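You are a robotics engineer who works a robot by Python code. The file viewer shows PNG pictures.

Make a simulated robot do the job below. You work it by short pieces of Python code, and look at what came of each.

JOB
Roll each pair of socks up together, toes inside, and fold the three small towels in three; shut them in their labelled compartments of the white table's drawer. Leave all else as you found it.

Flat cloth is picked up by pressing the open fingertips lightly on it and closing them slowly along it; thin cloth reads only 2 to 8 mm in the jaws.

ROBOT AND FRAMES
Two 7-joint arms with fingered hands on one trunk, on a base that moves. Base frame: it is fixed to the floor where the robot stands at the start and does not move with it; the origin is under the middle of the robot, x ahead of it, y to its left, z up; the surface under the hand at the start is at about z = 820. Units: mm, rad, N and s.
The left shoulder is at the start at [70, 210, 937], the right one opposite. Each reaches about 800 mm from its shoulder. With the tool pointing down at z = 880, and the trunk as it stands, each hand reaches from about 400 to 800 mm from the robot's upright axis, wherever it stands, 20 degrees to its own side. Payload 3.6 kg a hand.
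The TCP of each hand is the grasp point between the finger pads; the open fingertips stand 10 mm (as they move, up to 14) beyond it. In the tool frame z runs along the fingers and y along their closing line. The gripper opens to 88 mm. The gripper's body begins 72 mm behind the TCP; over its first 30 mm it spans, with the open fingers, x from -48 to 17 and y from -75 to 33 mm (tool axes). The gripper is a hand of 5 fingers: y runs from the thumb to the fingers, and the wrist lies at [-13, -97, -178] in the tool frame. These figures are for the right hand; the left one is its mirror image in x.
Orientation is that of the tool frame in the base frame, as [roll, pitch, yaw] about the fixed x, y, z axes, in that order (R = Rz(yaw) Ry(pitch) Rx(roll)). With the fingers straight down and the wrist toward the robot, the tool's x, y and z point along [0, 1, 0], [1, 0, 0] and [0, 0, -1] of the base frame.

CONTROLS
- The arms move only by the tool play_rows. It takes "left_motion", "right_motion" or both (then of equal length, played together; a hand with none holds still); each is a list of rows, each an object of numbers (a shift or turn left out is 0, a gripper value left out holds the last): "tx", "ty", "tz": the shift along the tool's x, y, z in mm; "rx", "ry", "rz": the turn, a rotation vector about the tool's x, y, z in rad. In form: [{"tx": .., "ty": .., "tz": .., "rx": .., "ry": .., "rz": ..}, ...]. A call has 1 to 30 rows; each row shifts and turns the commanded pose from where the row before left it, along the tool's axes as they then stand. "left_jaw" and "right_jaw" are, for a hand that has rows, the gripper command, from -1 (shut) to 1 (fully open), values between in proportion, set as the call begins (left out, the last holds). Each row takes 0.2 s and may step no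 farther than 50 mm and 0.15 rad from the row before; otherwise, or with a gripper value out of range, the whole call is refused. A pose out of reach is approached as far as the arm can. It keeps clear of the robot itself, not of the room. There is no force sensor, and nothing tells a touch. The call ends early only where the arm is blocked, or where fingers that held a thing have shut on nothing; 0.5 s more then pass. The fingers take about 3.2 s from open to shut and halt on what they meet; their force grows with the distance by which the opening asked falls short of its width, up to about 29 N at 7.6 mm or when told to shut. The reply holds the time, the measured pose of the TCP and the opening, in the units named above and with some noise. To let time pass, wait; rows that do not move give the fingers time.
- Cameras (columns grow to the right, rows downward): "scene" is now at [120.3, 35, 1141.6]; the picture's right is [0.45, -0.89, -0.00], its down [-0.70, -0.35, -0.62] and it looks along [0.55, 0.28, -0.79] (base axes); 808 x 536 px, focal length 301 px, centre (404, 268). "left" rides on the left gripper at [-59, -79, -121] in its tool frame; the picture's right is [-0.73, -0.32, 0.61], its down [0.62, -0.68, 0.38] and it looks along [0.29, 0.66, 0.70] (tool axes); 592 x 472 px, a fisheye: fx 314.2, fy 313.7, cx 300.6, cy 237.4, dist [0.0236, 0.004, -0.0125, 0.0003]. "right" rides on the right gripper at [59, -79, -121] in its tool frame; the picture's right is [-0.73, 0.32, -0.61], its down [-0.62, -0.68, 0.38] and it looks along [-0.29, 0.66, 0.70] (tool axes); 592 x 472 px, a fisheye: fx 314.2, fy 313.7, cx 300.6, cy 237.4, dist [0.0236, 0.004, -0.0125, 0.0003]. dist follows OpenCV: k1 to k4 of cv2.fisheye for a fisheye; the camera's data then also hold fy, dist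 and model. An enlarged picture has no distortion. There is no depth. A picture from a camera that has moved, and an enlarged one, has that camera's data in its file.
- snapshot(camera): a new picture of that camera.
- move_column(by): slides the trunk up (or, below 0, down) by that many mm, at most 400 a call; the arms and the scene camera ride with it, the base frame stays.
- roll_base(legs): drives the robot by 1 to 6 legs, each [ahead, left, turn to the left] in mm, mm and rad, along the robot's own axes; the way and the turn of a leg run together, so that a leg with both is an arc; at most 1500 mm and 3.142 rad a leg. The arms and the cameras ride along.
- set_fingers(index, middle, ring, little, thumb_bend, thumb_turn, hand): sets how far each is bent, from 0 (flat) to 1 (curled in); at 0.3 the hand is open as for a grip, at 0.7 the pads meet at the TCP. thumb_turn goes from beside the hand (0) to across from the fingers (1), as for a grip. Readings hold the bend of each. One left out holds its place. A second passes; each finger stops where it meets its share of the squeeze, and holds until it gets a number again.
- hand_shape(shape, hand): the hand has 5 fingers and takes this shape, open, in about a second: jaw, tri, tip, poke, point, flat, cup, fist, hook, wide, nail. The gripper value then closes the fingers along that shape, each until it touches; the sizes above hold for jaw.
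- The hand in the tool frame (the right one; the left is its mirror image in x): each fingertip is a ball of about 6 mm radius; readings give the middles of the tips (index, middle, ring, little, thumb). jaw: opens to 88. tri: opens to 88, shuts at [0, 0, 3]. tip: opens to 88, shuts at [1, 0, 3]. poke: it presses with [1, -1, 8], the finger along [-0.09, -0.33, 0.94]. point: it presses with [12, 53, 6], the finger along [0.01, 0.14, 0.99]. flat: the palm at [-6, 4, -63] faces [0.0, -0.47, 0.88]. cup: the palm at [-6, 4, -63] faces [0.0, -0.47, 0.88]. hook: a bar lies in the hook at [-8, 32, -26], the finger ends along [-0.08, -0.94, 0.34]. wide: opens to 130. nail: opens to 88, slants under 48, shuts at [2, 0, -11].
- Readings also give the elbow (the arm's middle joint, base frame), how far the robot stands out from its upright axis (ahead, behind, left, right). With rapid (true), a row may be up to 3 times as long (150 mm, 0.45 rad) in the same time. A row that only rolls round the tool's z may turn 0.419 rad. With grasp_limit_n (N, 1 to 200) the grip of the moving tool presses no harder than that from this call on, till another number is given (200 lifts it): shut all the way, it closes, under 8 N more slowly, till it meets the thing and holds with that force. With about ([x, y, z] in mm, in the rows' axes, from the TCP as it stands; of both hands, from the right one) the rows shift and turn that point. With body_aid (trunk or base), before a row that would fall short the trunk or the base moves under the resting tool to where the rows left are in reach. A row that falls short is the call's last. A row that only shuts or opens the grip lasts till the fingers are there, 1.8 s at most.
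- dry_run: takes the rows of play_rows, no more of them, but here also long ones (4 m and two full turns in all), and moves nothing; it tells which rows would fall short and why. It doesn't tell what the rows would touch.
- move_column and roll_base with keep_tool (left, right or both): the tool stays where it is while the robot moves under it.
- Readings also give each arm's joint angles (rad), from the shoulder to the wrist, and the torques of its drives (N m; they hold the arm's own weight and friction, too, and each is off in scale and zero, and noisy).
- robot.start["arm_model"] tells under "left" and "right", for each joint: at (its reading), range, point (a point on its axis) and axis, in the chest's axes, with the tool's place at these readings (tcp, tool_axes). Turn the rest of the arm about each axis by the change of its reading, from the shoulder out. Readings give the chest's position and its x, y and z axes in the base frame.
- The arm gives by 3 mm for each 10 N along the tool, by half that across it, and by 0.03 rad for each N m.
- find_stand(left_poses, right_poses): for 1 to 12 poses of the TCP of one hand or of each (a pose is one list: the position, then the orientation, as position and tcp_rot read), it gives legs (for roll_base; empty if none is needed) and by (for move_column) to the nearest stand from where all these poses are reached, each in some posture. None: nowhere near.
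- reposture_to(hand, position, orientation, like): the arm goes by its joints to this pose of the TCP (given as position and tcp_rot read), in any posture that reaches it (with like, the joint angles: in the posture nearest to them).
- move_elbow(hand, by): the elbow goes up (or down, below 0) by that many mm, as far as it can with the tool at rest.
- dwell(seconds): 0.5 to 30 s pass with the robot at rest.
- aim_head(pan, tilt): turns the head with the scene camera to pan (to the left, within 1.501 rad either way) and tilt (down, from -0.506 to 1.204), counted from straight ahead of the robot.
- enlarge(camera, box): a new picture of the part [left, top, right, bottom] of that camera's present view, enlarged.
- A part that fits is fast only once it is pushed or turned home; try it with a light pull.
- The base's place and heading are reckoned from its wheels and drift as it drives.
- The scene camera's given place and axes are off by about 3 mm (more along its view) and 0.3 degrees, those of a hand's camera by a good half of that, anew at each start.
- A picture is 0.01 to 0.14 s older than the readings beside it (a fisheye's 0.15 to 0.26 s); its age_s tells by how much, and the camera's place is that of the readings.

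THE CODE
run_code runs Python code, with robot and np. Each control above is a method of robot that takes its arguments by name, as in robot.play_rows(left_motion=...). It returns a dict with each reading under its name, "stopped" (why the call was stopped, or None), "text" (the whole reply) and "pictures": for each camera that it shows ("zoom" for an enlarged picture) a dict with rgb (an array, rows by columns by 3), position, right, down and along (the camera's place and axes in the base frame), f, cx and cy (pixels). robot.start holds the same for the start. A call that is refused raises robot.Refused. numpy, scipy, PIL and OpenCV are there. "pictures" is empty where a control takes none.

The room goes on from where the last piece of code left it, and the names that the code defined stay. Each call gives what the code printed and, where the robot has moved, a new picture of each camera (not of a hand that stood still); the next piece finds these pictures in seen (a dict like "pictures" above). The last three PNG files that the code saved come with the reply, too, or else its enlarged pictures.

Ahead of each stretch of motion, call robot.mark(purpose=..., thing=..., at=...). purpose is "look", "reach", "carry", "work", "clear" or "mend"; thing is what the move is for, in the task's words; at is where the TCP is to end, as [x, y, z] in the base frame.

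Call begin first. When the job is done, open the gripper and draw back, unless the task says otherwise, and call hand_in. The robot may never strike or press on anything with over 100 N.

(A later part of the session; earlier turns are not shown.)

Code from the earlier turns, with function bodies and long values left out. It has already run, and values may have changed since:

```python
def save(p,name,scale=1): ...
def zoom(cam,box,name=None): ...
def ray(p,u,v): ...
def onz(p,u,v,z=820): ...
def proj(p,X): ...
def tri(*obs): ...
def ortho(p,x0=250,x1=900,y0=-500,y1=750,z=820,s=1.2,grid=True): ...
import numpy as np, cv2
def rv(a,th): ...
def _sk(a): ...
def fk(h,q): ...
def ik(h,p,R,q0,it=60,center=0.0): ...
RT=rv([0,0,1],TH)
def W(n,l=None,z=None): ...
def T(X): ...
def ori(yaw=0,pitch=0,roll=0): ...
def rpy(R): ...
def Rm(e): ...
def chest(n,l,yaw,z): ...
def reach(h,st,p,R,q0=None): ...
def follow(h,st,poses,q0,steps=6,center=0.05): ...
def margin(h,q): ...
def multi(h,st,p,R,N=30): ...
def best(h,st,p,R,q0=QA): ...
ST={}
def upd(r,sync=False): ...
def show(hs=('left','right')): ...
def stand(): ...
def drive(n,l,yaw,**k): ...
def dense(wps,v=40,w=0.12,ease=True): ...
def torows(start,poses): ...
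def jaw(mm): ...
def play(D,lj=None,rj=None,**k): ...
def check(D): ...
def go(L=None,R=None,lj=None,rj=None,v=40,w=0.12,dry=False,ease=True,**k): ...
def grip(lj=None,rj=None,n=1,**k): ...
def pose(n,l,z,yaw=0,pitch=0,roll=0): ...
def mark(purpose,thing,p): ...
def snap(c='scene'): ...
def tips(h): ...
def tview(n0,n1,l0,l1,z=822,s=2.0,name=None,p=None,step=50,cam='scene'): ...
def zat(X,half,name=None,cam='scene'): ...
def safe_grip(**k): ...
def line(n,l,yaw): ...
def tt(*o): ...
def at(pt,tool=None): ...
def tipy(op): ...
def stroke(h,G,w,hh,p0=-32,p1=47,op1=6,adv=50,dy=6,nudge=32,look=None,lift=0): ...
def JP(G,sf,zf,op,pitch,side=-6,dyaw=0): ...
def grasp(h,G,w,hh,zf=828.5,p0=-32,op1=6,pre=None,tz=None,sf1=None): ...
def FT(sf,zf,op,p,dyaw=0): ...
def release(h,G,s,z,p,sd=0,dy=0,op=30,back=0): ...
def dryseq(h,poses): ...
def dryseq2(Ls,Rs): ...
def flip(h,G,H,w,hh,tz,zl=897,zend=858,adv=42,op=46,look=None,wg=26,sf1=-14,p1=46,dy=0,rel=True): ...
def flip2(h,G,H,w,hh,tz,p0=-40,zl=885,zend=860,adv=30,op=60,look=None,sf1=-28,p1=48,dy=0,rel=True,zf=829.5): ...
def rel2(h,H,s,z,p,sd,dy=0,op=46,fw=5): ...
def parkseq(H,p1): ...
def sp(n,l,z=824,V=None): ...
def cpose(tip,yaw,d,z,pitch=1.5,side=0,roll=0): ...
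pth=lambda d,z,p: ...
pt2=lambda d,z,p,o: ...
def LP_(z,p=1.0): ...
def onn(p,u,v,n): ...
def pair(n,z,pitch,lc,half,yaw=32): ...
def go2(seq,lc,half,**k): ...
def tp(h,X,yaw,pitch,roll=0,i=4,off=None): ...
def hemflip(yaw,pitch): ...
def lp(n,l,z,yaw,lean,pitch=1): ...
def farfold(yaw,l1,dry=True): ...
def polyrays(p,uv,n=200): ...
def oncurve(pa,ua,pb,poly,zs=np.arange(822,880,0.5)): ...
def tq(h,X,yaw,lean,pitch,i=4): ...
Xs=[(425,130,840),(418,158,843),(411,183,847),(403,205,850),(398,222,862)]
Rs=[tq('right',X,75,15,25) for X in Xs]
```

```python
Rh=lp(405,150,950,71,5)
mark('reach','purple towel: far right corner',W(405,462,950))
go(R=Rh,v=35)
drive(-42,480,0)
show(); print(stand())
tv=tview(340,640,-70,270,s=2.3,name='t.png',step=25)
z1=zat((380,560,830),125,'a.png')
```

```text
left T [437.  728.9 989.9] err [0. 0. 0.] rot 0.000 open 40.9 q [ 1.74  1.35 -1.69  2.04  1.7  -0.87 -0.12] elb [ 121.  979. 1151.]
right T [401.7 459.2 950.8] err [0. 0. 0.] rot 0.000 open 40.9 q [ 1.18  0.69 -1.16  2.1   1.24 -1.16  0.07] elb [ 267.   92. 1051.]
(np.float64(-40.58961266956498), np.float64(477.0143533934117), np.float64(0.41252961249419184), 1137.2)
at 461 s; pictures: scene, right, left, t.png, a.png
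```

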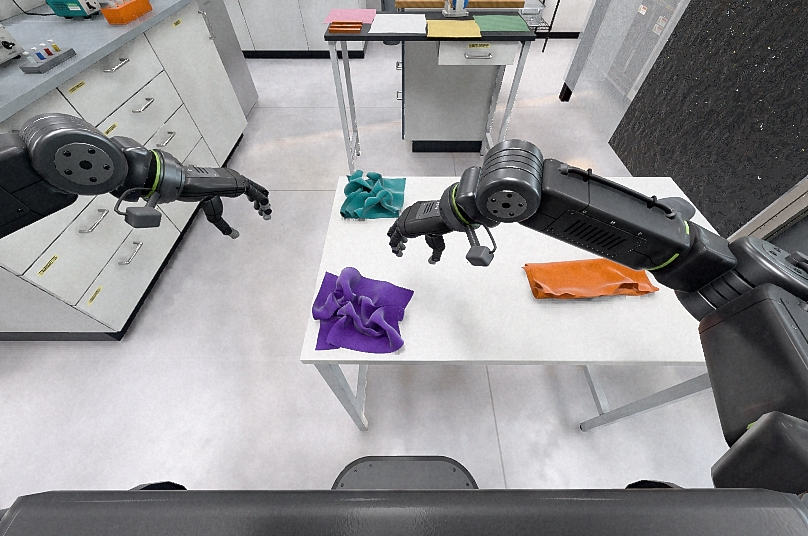

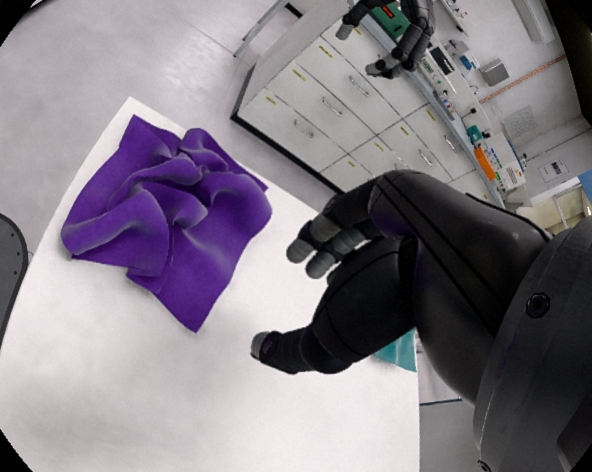

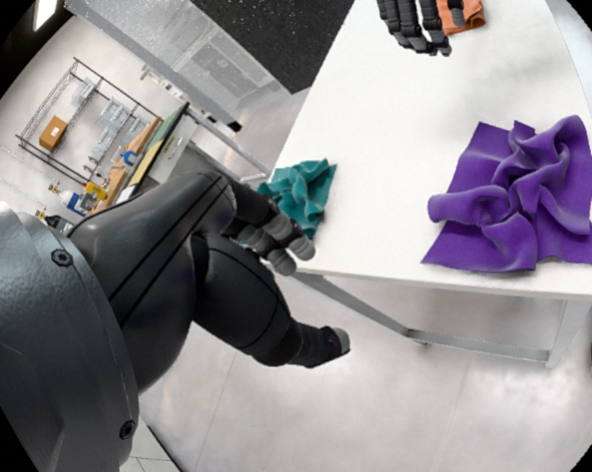

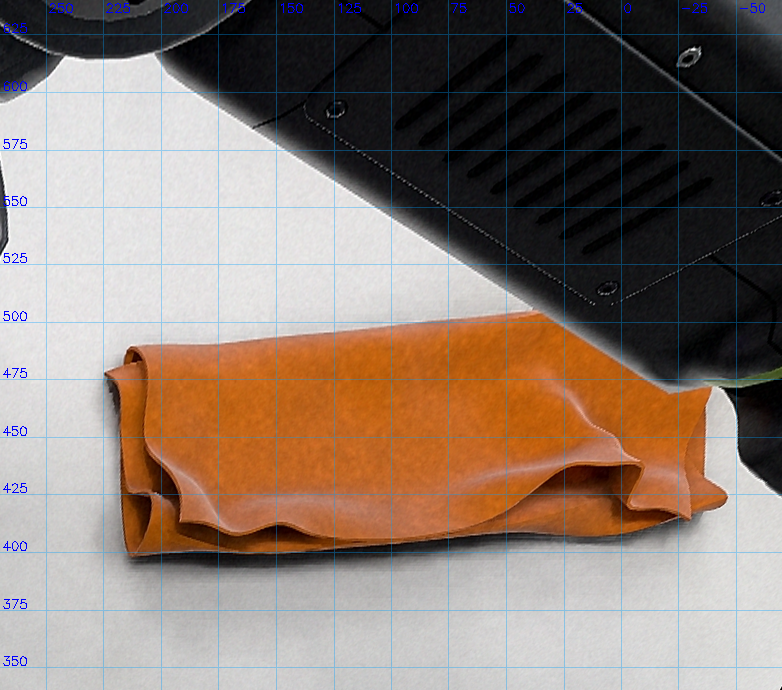

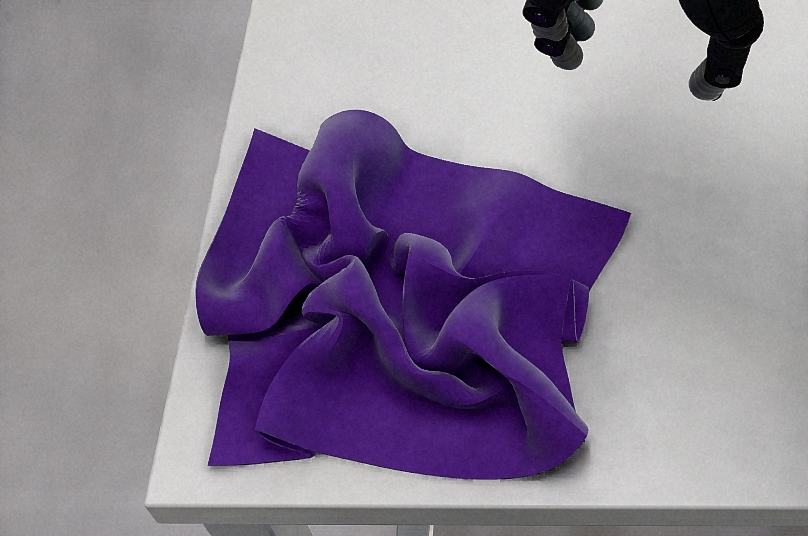

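```python
z2=zoom('right',[50,100,290,345],'b.png'); z3=zoom('left',[410,100,592,290],'c.png')
z4=zat((715,565,830),110,'d.png')
```

```text
at 461 s; pictures: b.png, c.png, d.png
```

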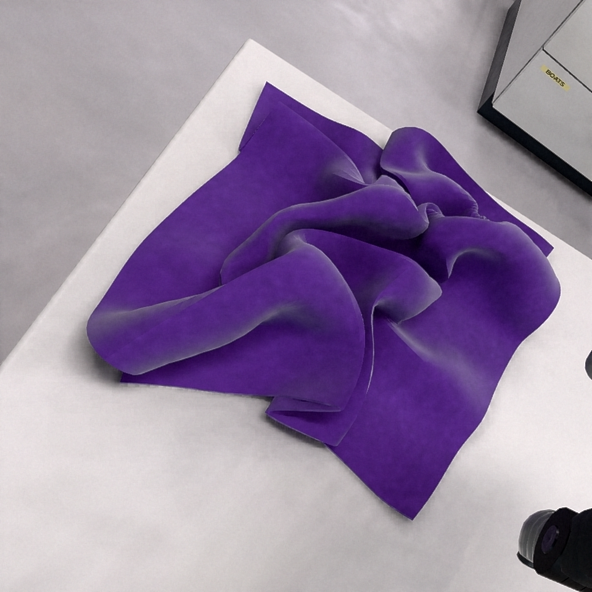

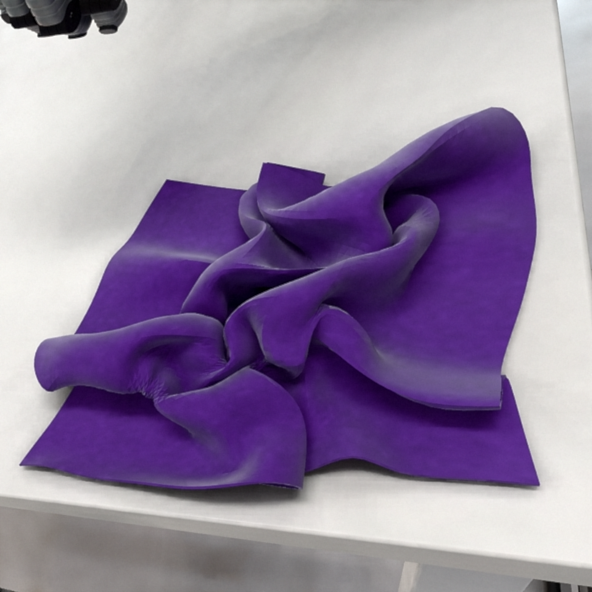

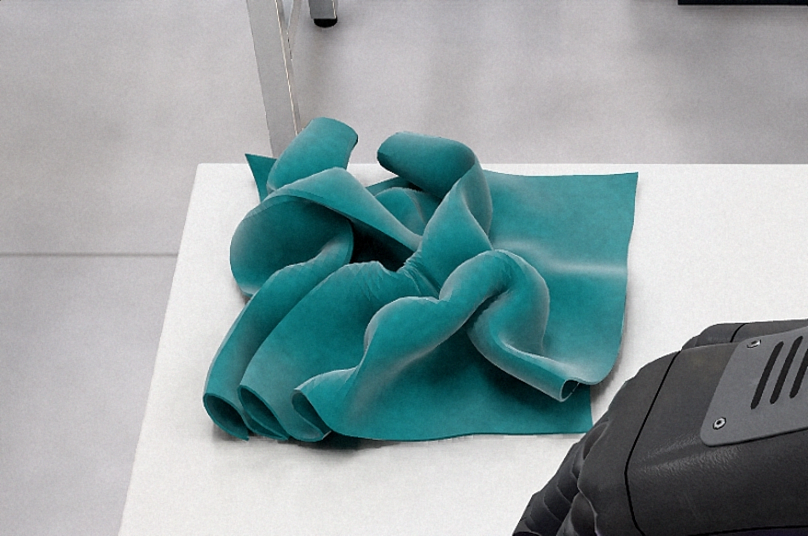

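```python
print('FR',tt((z1,631,213),(z2,413,519),(z3,166,180)),T(onz(z2,413,519,822)))
print('far edge',T(onz(z2,470,435,823)),'right edge',T(onz(z2,345,462,822)))
def cp(h,tip,yaw,dirdeg,d=18,z=830,lean=2):
    """thumb d mm from the corner tip along dirdeg"""
    th=np.array(tip[:2])+d*np.array([np.cos(np.radians(dirdeg)),np.sin(np.radians(dirdeg))])
    c=th+28*np.array([np.cos(np.radians(yaw)),np.sin(np.radians(yaw))])
    return lp(c[0],c[1],z,yaw,lean)
FR=T(onz(z2,413,519,822))
R1=cp('right',FR,88,112,19); print(T(R1[0]))
go(R=[(R1[0]+[0,0,30],R1[1]),R1],v=[30,10],dry=True)
```

```text
FR (array([413.2, 459.2, 824.8]), [2.8, 2.6, 1.1]) [412.29 461.45 822.  ]
far edge [430.16 505.96 823.  ] right edge [377.71 476.98 822.  ]
[406.15 507.05 830.  ]
8 rows ok
at 461 s; pictures: scene
```

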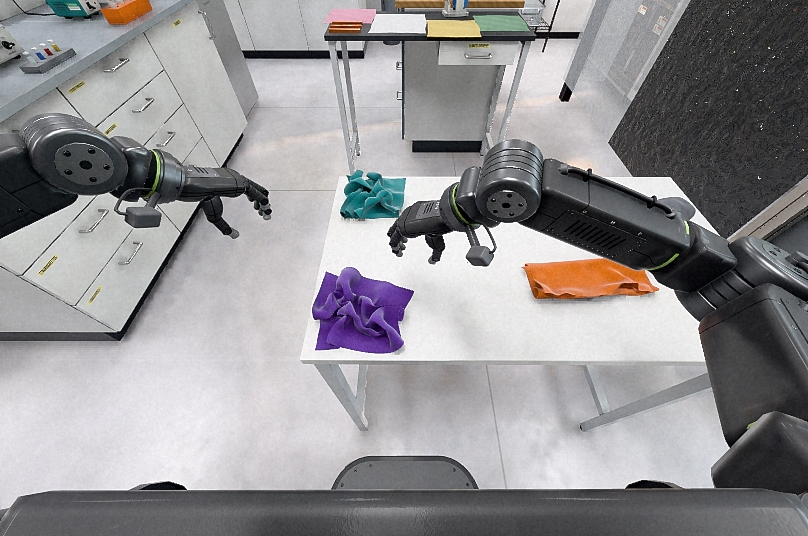

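```python
R1=cp('right',FR,82,112,19)
mark('reach','purple towel: far right corner',R1)
go(R=[(R1[0]+[0,0,30],R1[1]),R1],v=[30,10])
safe_grip(rj=0,n=4,grasp_limit_n=5)
print(np.array(ST['right_fingertips']).round(1))
zb=zoom('right',[130,200,400,420],'b.png')
```

```text
[[  5.5   3.2   2.8]
 [ -9.6   2.8   5.1]
 [-23.3  -1.1   0.8]
 [-35.6  -0.9 -10.2]
 [ -1.4 -10.8   3.3]]
at 465 s; pictures: scene, right, b.png
```

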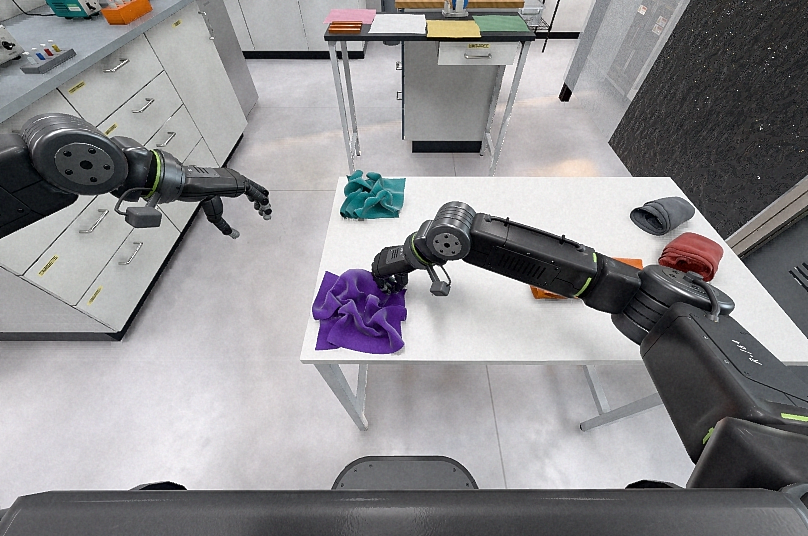

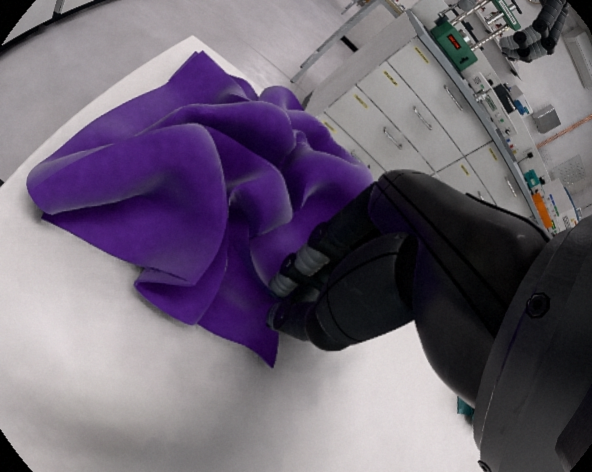

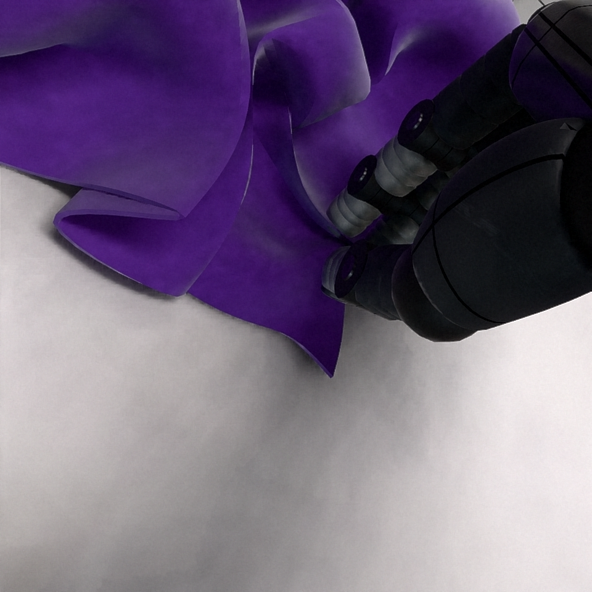

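```python
Rs=[lp(412,495,860,82,4),lp(440,440,935,82,10),lp(480,380,935,82,12),lp(505,345,890,82,10)]
mark('work','purple towel: draw open',Rs[-1])
go(R=Rs,v=[15,28,28,25])
print(np.array(ST['right_fingertips']).round(1))
tv=tview(250,620,280,700,s=2,name='t.png',step=50)
```

```text
[[  5.8   1.8   3. ]
 [ -9.6   2.8   5.1]
 [-23.3  -1.1   0.8]
 [-35.6  -0.9 -10.2]
 [ -0.8  -9.2   1.3]]
at 468 s; pictures: scene, right, t.png
```

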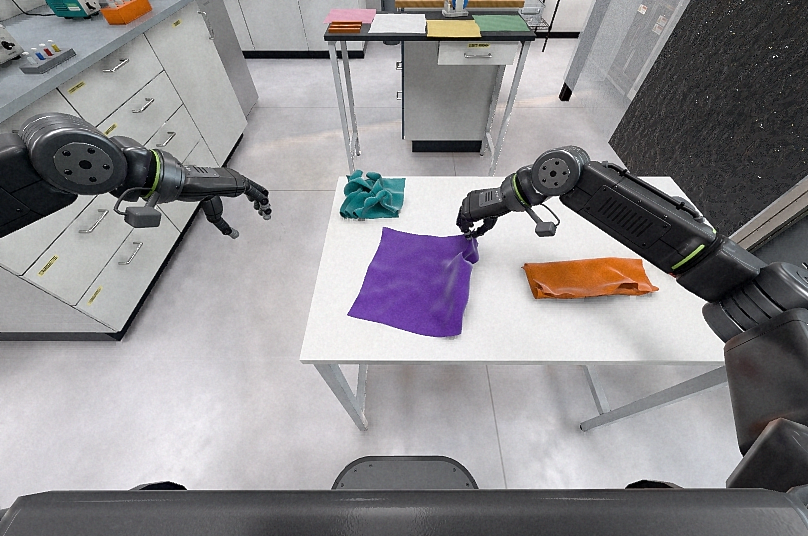

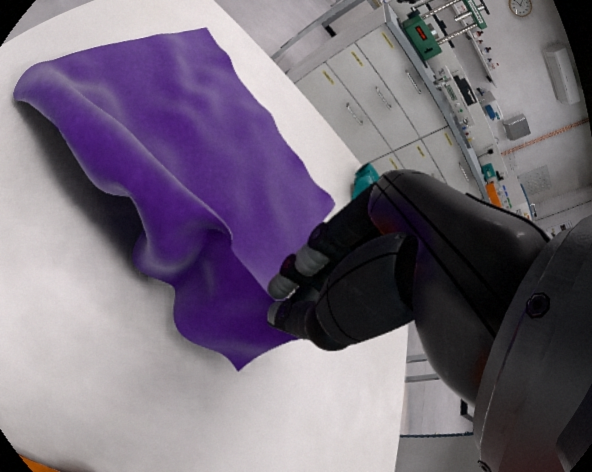

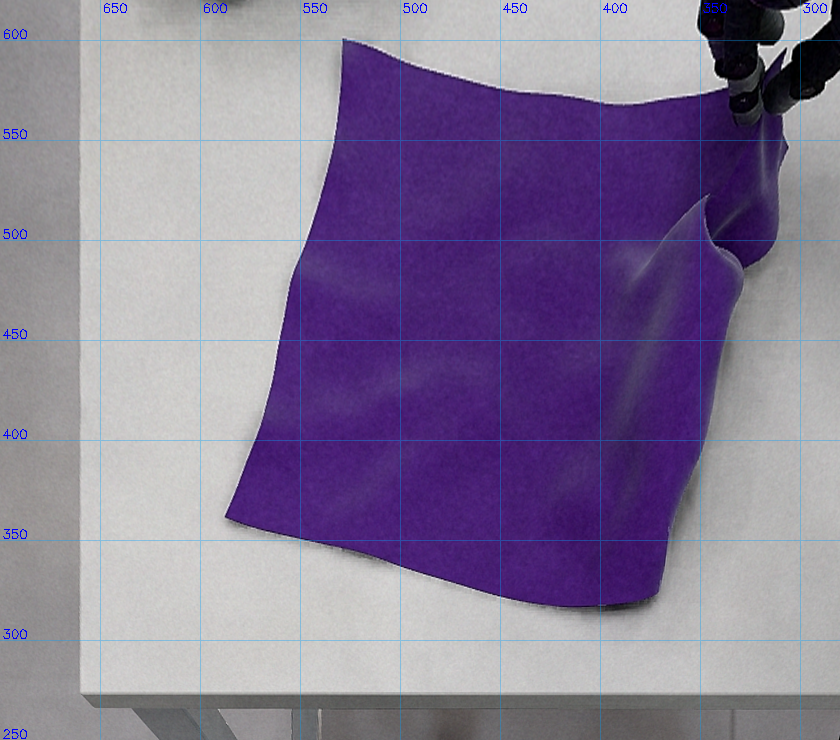

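```python
def uv2(c,eu,ev,u,v): 
    return np.array(c[:2])+u*np.array([np.cos(np.radians(eu)),np.sin(np.radians(eu))])+v*np.array([np.cos(np.radians(ev)),np.sin(np.radians(ev))])
FL=np.array([597,529.]); NL=np.array([358,587.])
cR=uv2(FL,168,-106,27,38); cL=uv2(NL,-17,-100,41,24)
print(cR,cL,np.linalg.norm(cR-cL))
for yr in (100,110,120):
    print(yr,dryseq2([pose(420,640,930,-35,3),lp(*cL,860,-22,0),lp(*cL,830,-22,0)],[lp(510,345,865,82,5),lp(540,420,910,90,3),lp(*cR,860,yr,2),lp(*cR,830,yr,2)][1:]) )
```

```text
[560.12 498.09] [393.04 551.38] 175.36822196265805
100 every row is in reach
110 every row is in reach
120 right hand would fall short: row 2, 3 (row 2: joint 6 at its end (1 is at the shoulder); short by 16.0 mm and 0.087 rad; no clear posture reaches the last pose from here; it does with the base 100.0 mm ahead and 0.0 to the left; i
at 468 s; pictures: scene
```

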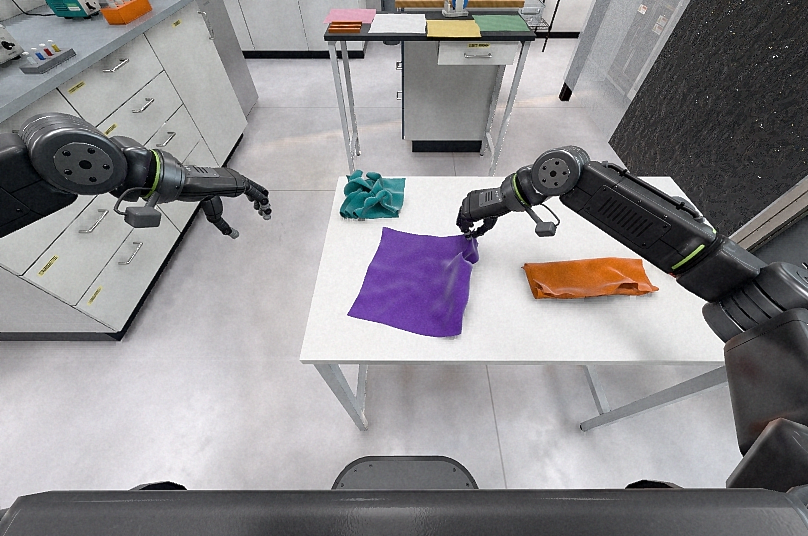

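```python
mark('clear','purple towel',lp(512,330,855,82,4))
go(L=[pose(432,700,970,-40,4)],R=[lp(512,330,852,82,4)],v=20)
safe_grip(rj=42,n=2)
Lh=lp(*cL,862,-22,0); Rh=lp(*cR,862,104,2)
mark('reach','purple towel: corners of the short edge',Rh)
go(L=[pose(420,660,945,-35,3),pose(405,600,905,-28,2),Lh],R=[lp(520,335,895,84,4),lp(545,430,905,95,3),Rh],v=32)
show()
za=zat((480,470,825),165,'a.png')
zb=zoom('right',[130,170,400,420],'b.png'); zc=zoom('left',[200,200,470,420],'c.png')
```

```text
left T [392.9 550.7 862.1] err [-0.1 -0.6  0.1] rot 0.004 open 40.9 q [ 1.42  0.78 -1.78  2.27  0.63 -1.18  1.33] elb [ 259.  883. 1097.]
right T [560.  497.3 861.7] err [-0.1 -0.8 -0.3] rot 0.001 open 41.4 q [ 1.34  0.08 -1.37  0.66  1.92 -1.28 -1.37] elb [ 328.  269. 1071.]
at 473 s; pictures: scene, right, left, a.png, b.png, c.png
```

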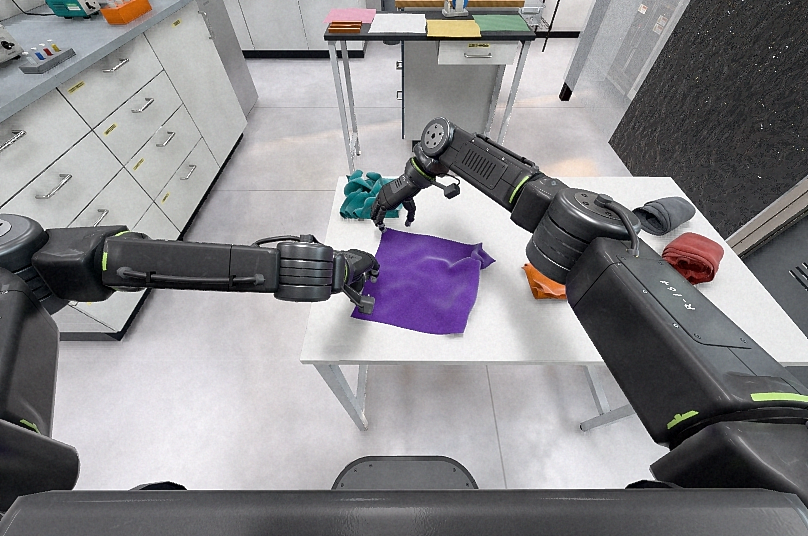

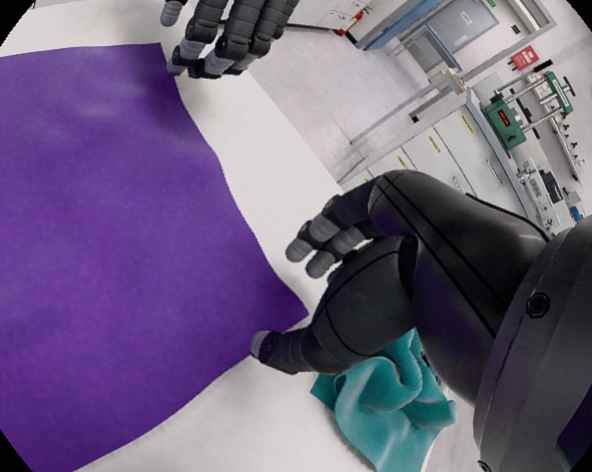

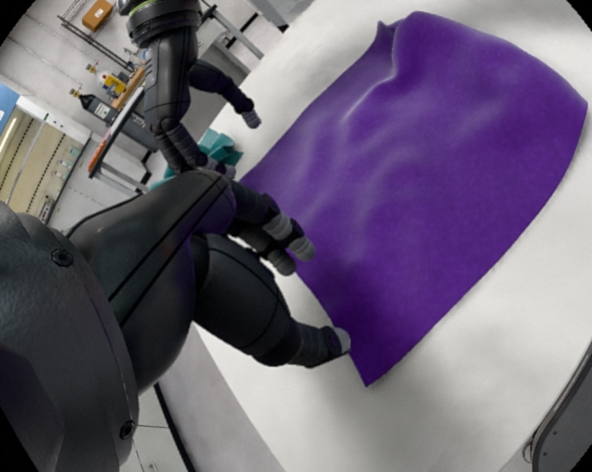

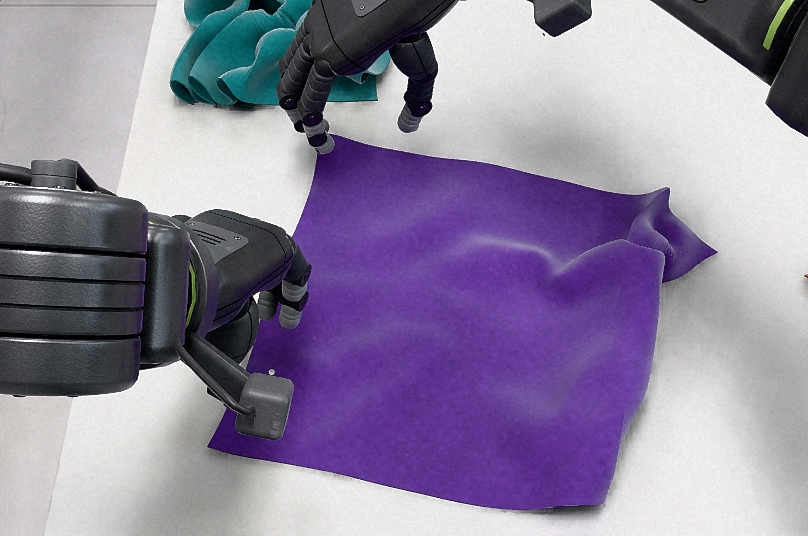

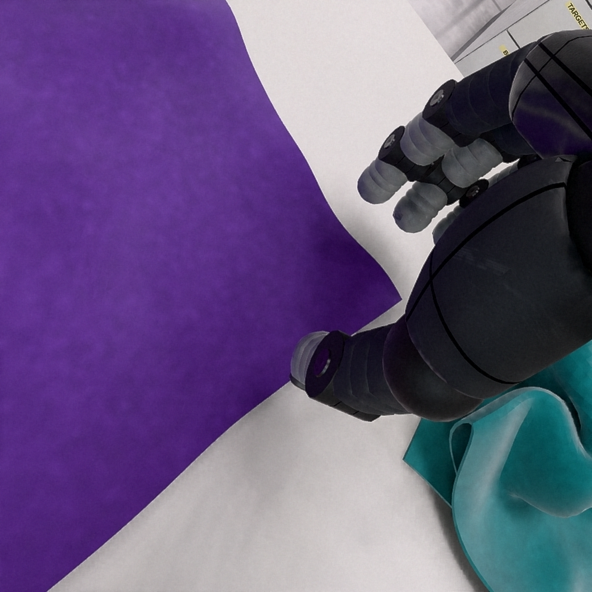

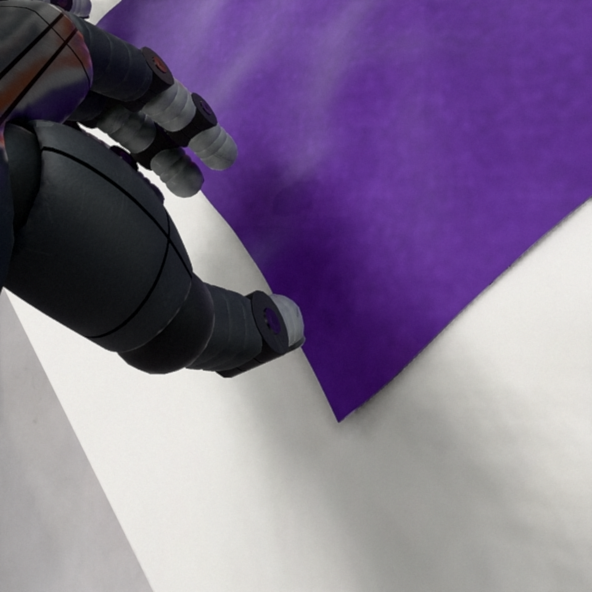

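```python
print('FL',T(onz(zb,401,299,822)),'edges',T(onz(zb,330,205,822)),T(onz(zb,260,405,822)))
print('NL',T(onz(zc,339,421,822)),'edges',T(onz(zc,240,242,822)),T(onz(zc,470,300,822)))
for k,uv in dict(NL=(208,447),NR=(604,503),FR=(717,252),FL=(331,133)).items(): print(k,T(onz(za,*uv,823)))
zd=zat((420,360,825),90,'a.png'); ze=zoom('left',[350,0,592,160],'b.png')
```

```text
FL [593.6  532.23 822.  ] edges [549.58 533.97 822.  ] [575.48 468.21 822.  ]
NL [358.39 577.37 822.  ] edges [421.42 558.93 822.  ] [348.48 529.25 822.  ]
NL [358.11 579.65 823.  ]
NR [325.52 366.41 823.  ]
FR [495.17 275.72 823.  ]
FL [598.58 521.54 823.  ]
at 473 s; pictures: a.png, b.png
```

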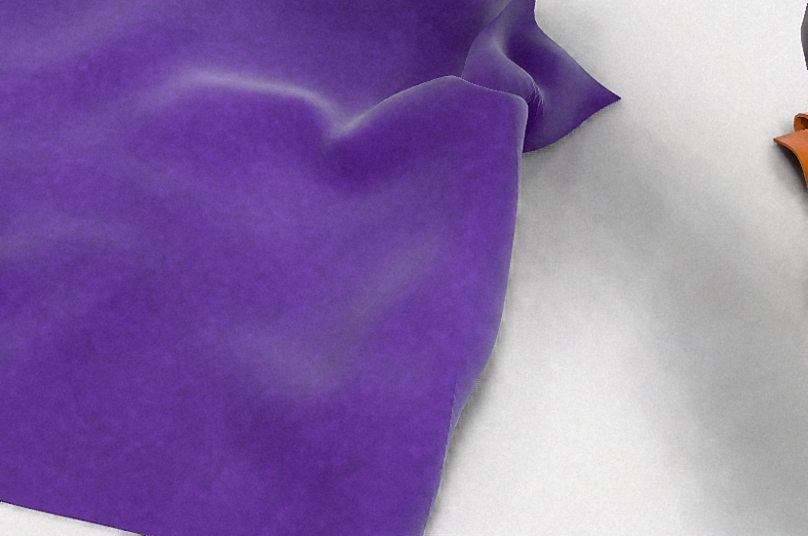

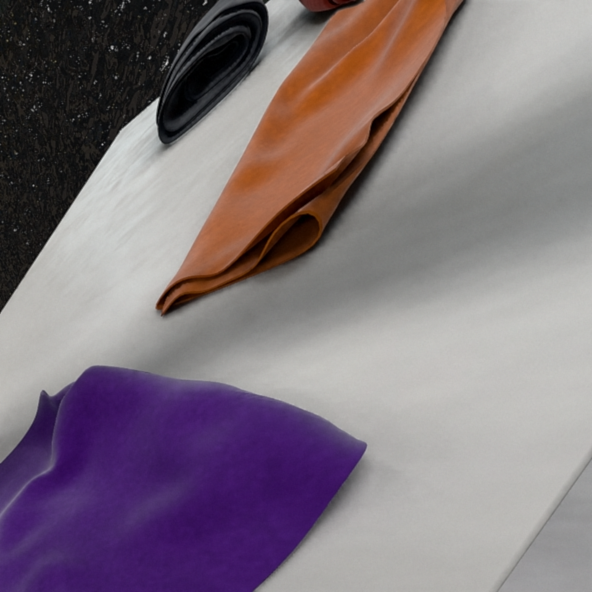

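```python
L1=lp(394.5,551,830,-19,0); R1=lp(560,497,830,104,2)
mark('reach','purple towel: corners of the short edge',R1)
go(L=L1,R=R1,v=10)
safe_grip(lj=0,rj=0,n=4,grasp_limit_n=5)
print(np.array(ST['left_fingertips']).round(1),np.array(ST['right_fingertips']).round(1))
zb=zoom('right',[130,200,400,420],'b.png'); zc=zoom('left',[200,200,470,420],'c.png')
```

```text
[[-5.4  2.6  4.7]
 [ 9.7  0.6  4.6]
 [23.  -1.2 -0.2]
 [35.7  0.2 -9.8]
 [ 1.4 -2.   3.2]] [[  4.5   0.9   2.9]
 [ -9.6   1.2   3.3]
 [-23.5  -1.2  -0.3]
 [-35.7   0.6 -10. ]
 [ -1.2 -10.4   2.9]]
at 478 s; pictures: scene, right, left, b.png, c.png
```

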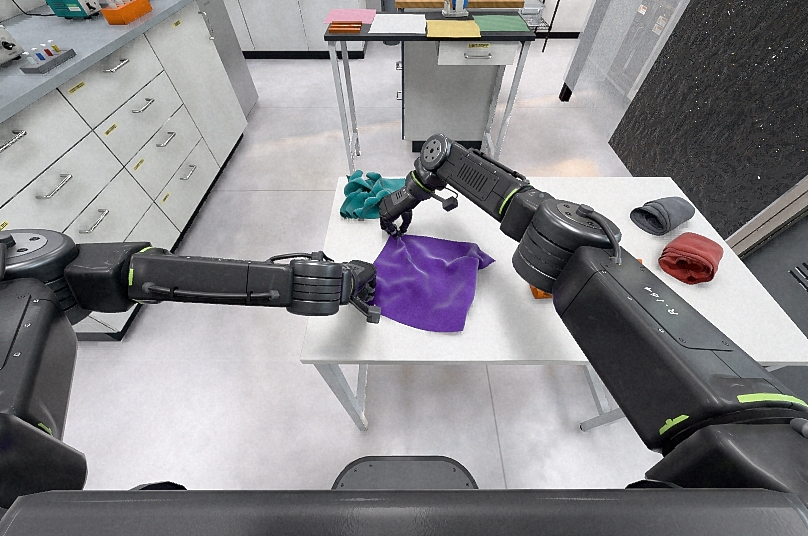

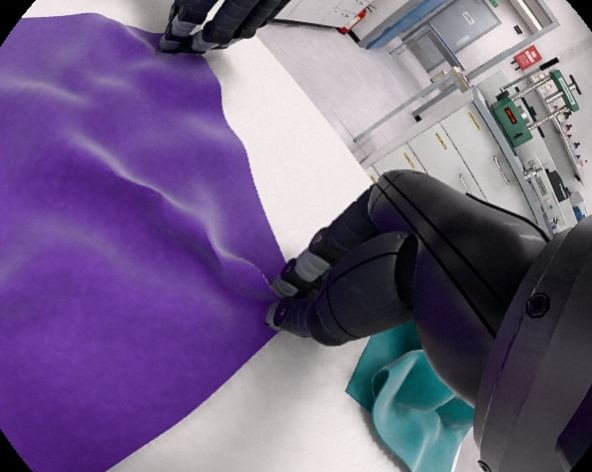

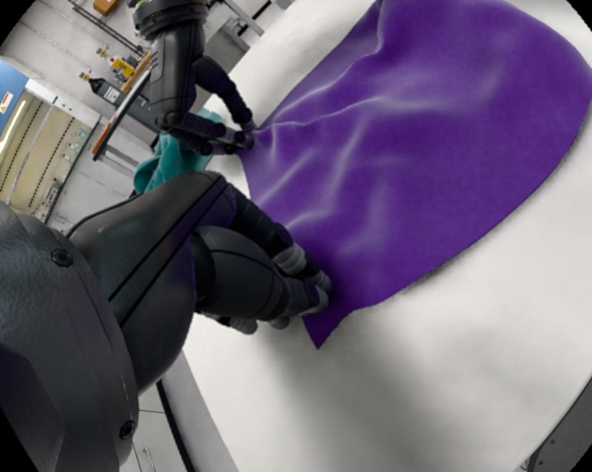

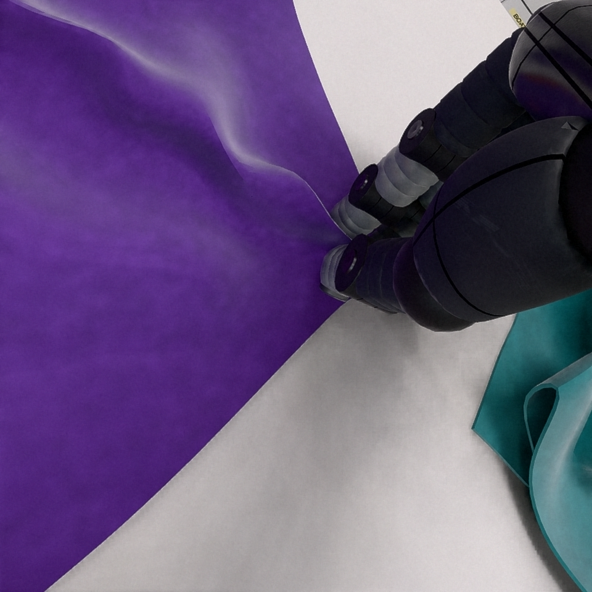

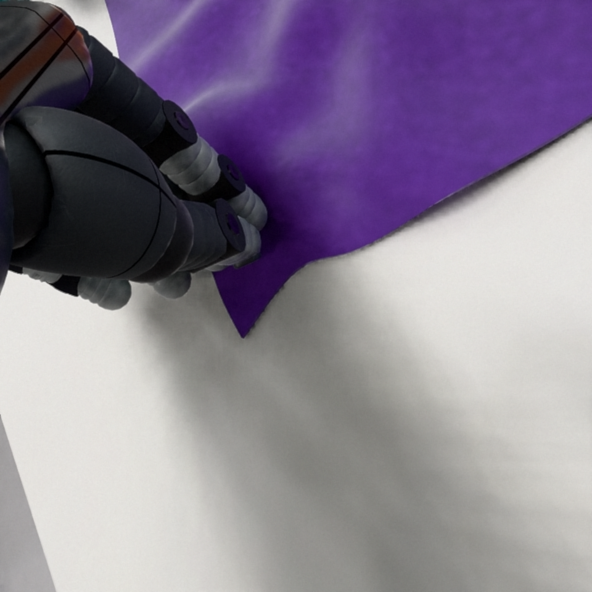

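```python
show(); print(tips('left').round(1)); print(tips('right').round(1))
print('tip',T(onz(zc,244,337,822)),'long edge',T(onz(zc,450,195,824)),T(onz(zc,310,263,826)))
print('short edge',T(onz(zc,118,55,822)),T(onz(zc,215,272,822)))
print(ST['chest position'],{k:v for k,v in ST.items() if 'chest' in k})
```

```text
left T [393.8 550.2 831. ] err [-0.7 -0.8  1. ] rot 0.004 open 0.0 q [ 1.34  0.75 -1.8   2.22  0.52 -1.19  1.4 ] elb [ 261.  876. 1075.]
right T [560.5 496.4 831.6] err [ 0.5 -0.6  1.6] rot 0.001 open 0.0 q [ 1.29  0.03 -1.36  0.56  1.9  -1.27 -1.46] elb [ 325.  284. 1058.]
[[394.6 544.3 826.3]
 [397.6 559.2 826.4]
 [400.1 572.4 831.2]
 [405.3 584.  840.9]
 [392.4 552.2 827.8]]
[[556.  496.2 828.6]
 [569.6 499.9 828.6]
 [583.5 500.9 832.7]
 [594.6 505.5 842.8]
 [564.2 486.6 828.7]]
tip [378.53 569.59 822.  ] long edge [356.65 509.27 824.  ] [373.62 542.35 826.  ]
short edge [510.36 533.66 822.  ] [399. 564. 822.]
[83.3, 470.7, 1137.3] {'chest position': [83.3, 470.7, 1137.3], 'chest axes': [[0.9668, -0.2556, -0.0022], [0.2556, 0.9668, -0.0006], [0.0023, 0.0, 1.0]]}
at 478 s; pictures: none, as the robot has not moved
```

```python
L1=lp(416,536,830,-26,0)
mark('mend','purple towel: near corner of the short edge',L1)
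go(L=[lp(396,550,846,-20,0)],v=12)
go(L=[lp(416,536,848,-26,0)]*2,v=6,lj=52,ease=False)
safe_grip(lj=52,n=1)
print(ST['left_opening'])
go(L=L1,v=9)
print(tips('left').round(1))
safe_grip(lj=0,n=4,grasp_limit_n=5)
print(np.array(ST['left_fingertips']).round(1))
zc=zoom('left',[200,200,470,420],'c.png')
```

```text
50.8
[[441.1 516.5 827.2]
 [447.9 530.  825.9]
 [454.7 541.  831.1]
 [460.9 552.7 842.2]
 [385.8 549.6 828.1]]
[[ -5.6   3.8   3.4]
 [  8.6   1.7   5.2]
 [ 23.   -1.7   0.2]
 [ 36.7   1.5 -10. ]
 [  0.3  -8.6   3.8]]
at 485 s; pictures: scene, left, c.png
```

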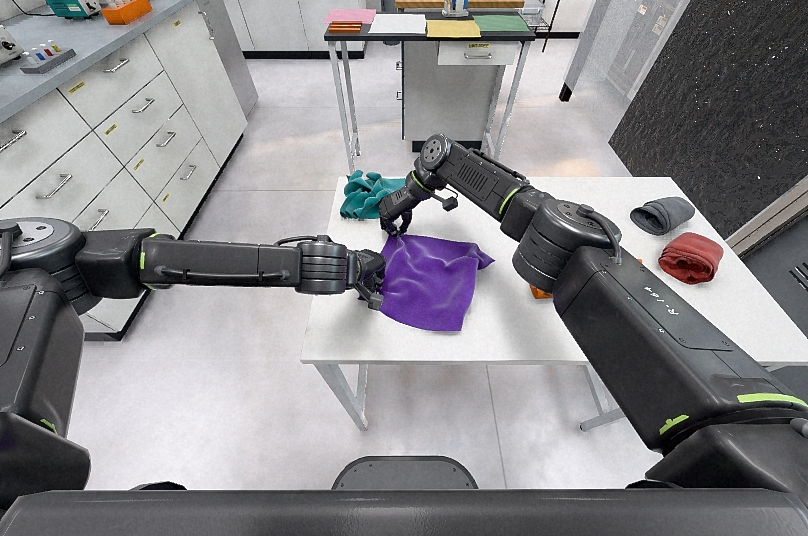

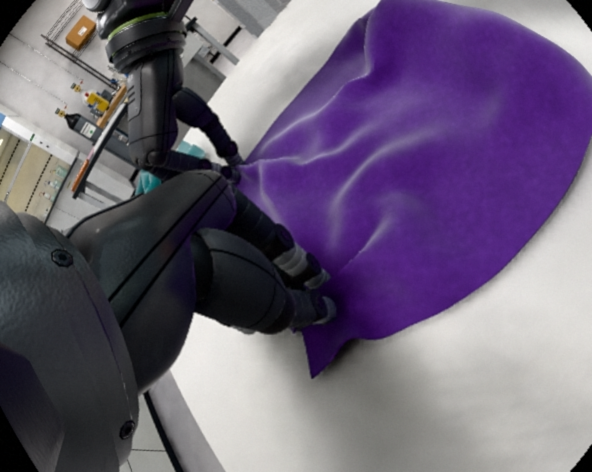

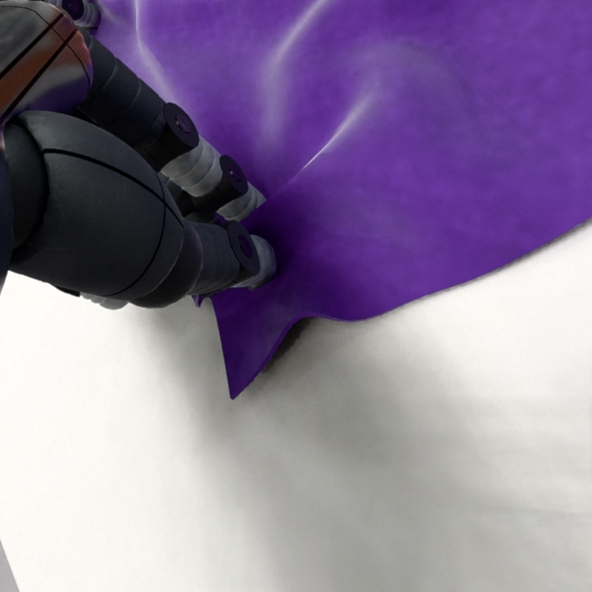

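```python
def pr(n,l,z,d,yl,yr,lean,half=75):
    e=np.array([np.cos(np.radians(d)),np.sin(np.radians(d))])
    ax=RT@np.array([e[0],e[1],0]); Q=rv(ax,-np.radians(lean))
    return (W(n+half*e[0],l+half*e[1],z),Q@ori(yl,1)),(W(n-half*e[0],l-half*e[1],z),Q@ori(yr,1))
S=[pr(486,510,865,163,-28,102,0),pr(470,485,960,145,-45,85,2),pr(440,475,1060,115,-70,58,8),pr(400,490,1122,90,-88,38,15)]
if go(L=[s[0] for s in S],R=[s[1] for s in S],v=[15,30,30,30],dry=True):
    mark('carry','purple towel',S[-1][1])
    go(L=[s[0] for s in S],R=[s[1] for s in S],v=[15,30,30,30])
    show(); print(ST['left_fingertips'][4],ST['right_fingertips'][4])
```

```text
15 rows ok
left T [ 399.5  563.5 1122.3] err [-0.5 -1.5  0.3] rot 0.005 open 0.0 q [ 1.9   0.91 -1.43  2.02  1.96 -1.12 -0.46] elb [ 226.  910. 1210.]
right T [ 399.5  414.8 1122.4] err [-0.5 -0.2  0.4] rot 0.004 open 0.0 q [ 1.92  0.83 -1.41  2.3   1.26 -1.25  0.87] elb [ 240.   59. 1220.]
[0.3, -8.6, 3.8] [-1.4, -9.3, 2.6]
at 489 s; pictures: scene, right, left
```

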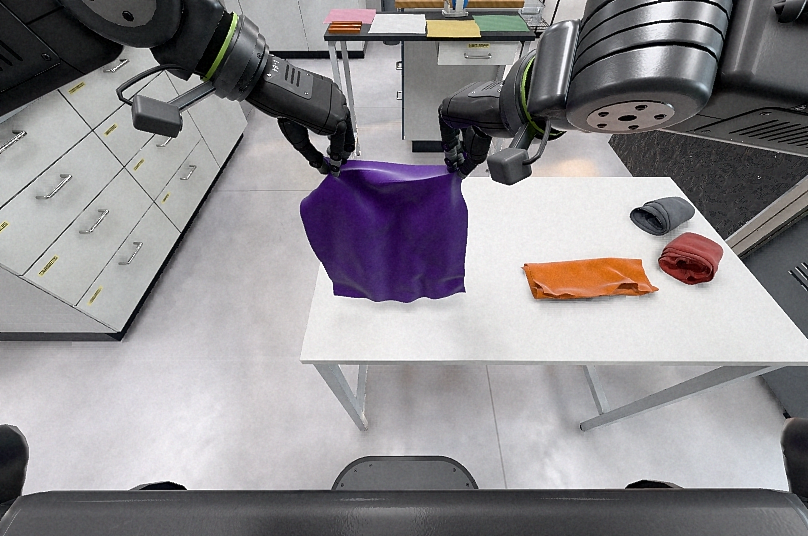

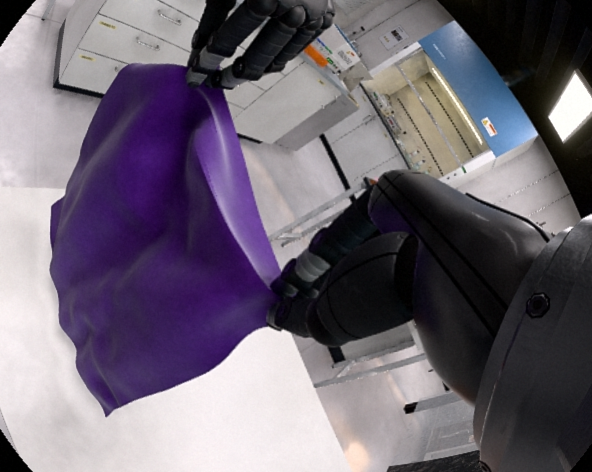

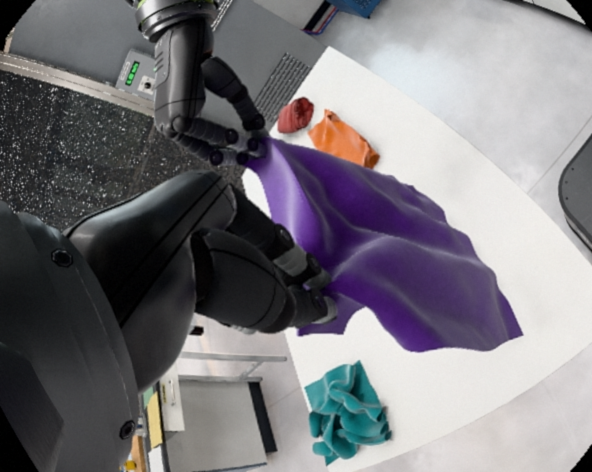

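```python
za=zoom('scene',[280,140,500,320],'a.png'); zb=zoom('right',[30,40,330,430],'b.png'); zc=zoom('left',[240,110,540,380],'c.png')
ps,pr_,pl_=seen['scene'],seen['right'],seen['left']
print('BL',tt((ps,334,293),(pl_,522,335)),'BR',tt((ps,466,292),(pr_,107,416)))
```

```text
BL (array([378.9, 605.5, 873.3]), [1.1, 1.1]) BR (array([366.5, 370.5, 899.1]), [1.6, 1.6])
at 490 s; pictures: a.png, b.png, c.png
```

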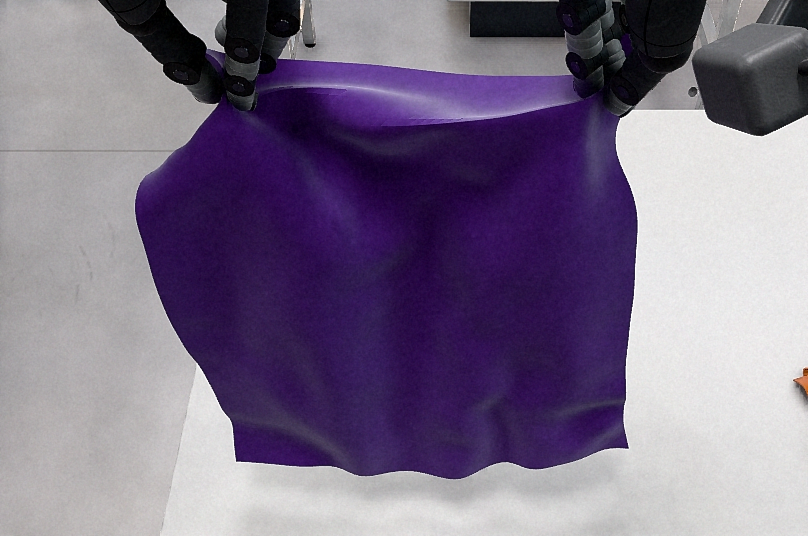

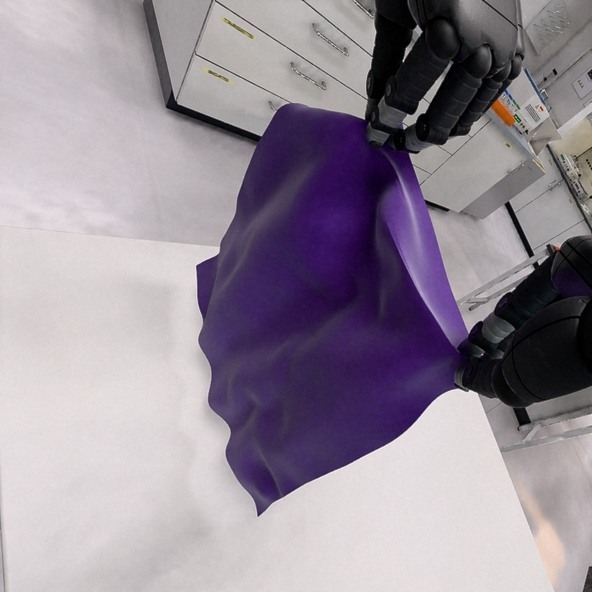

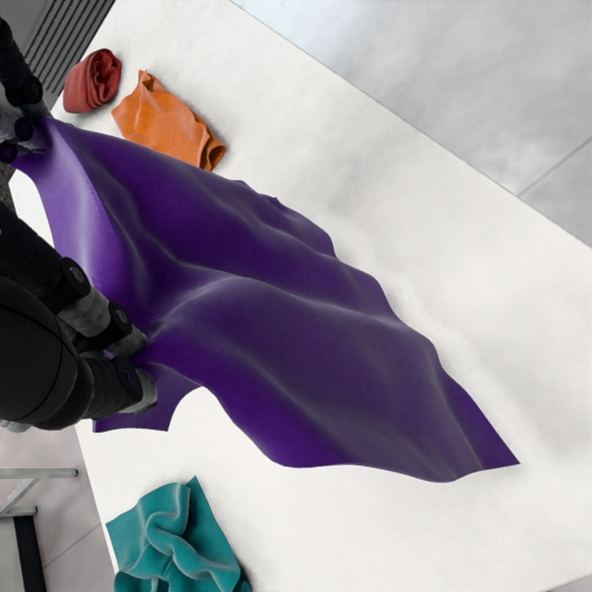

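```python
def pz(n,l,z,lean,dz=16,dn=0,yl=-88,yr=38,half=75):
    a,b=pr(n,l,z,90,yl,yr,lean,half)
    return (a[0]+W(dn/2,0,dz/2),a[1]),(b[0]-W(dn/2,0,dz/2),b[1])
S=[pz(368,468,1088,15),pz(385,465,1052,15),pz(425,465,1012,15),pz(464,465,978,15)]
S2=[pz(422,465,945,10),pz(387,465,905,3),pz(380,465,877,0,12,8),pz(408,465,849,0,0,16)]
if go(L=[s[0] for s in S+S2],R=[s[1] for s in S+S2],v=20,dry=True):
    mark('work','purple towel: lay the first third',S[-1][1])
    go(L=[s[0] for s in S],R=[s[1] for s in S],v=[22,18,18,18])
    tv=tview(280,560,320,680,s=2.3,name='t.png',step=25)
```

```text
21 rows ok
at 493 s; pictures: scene, right, left, t.png
```

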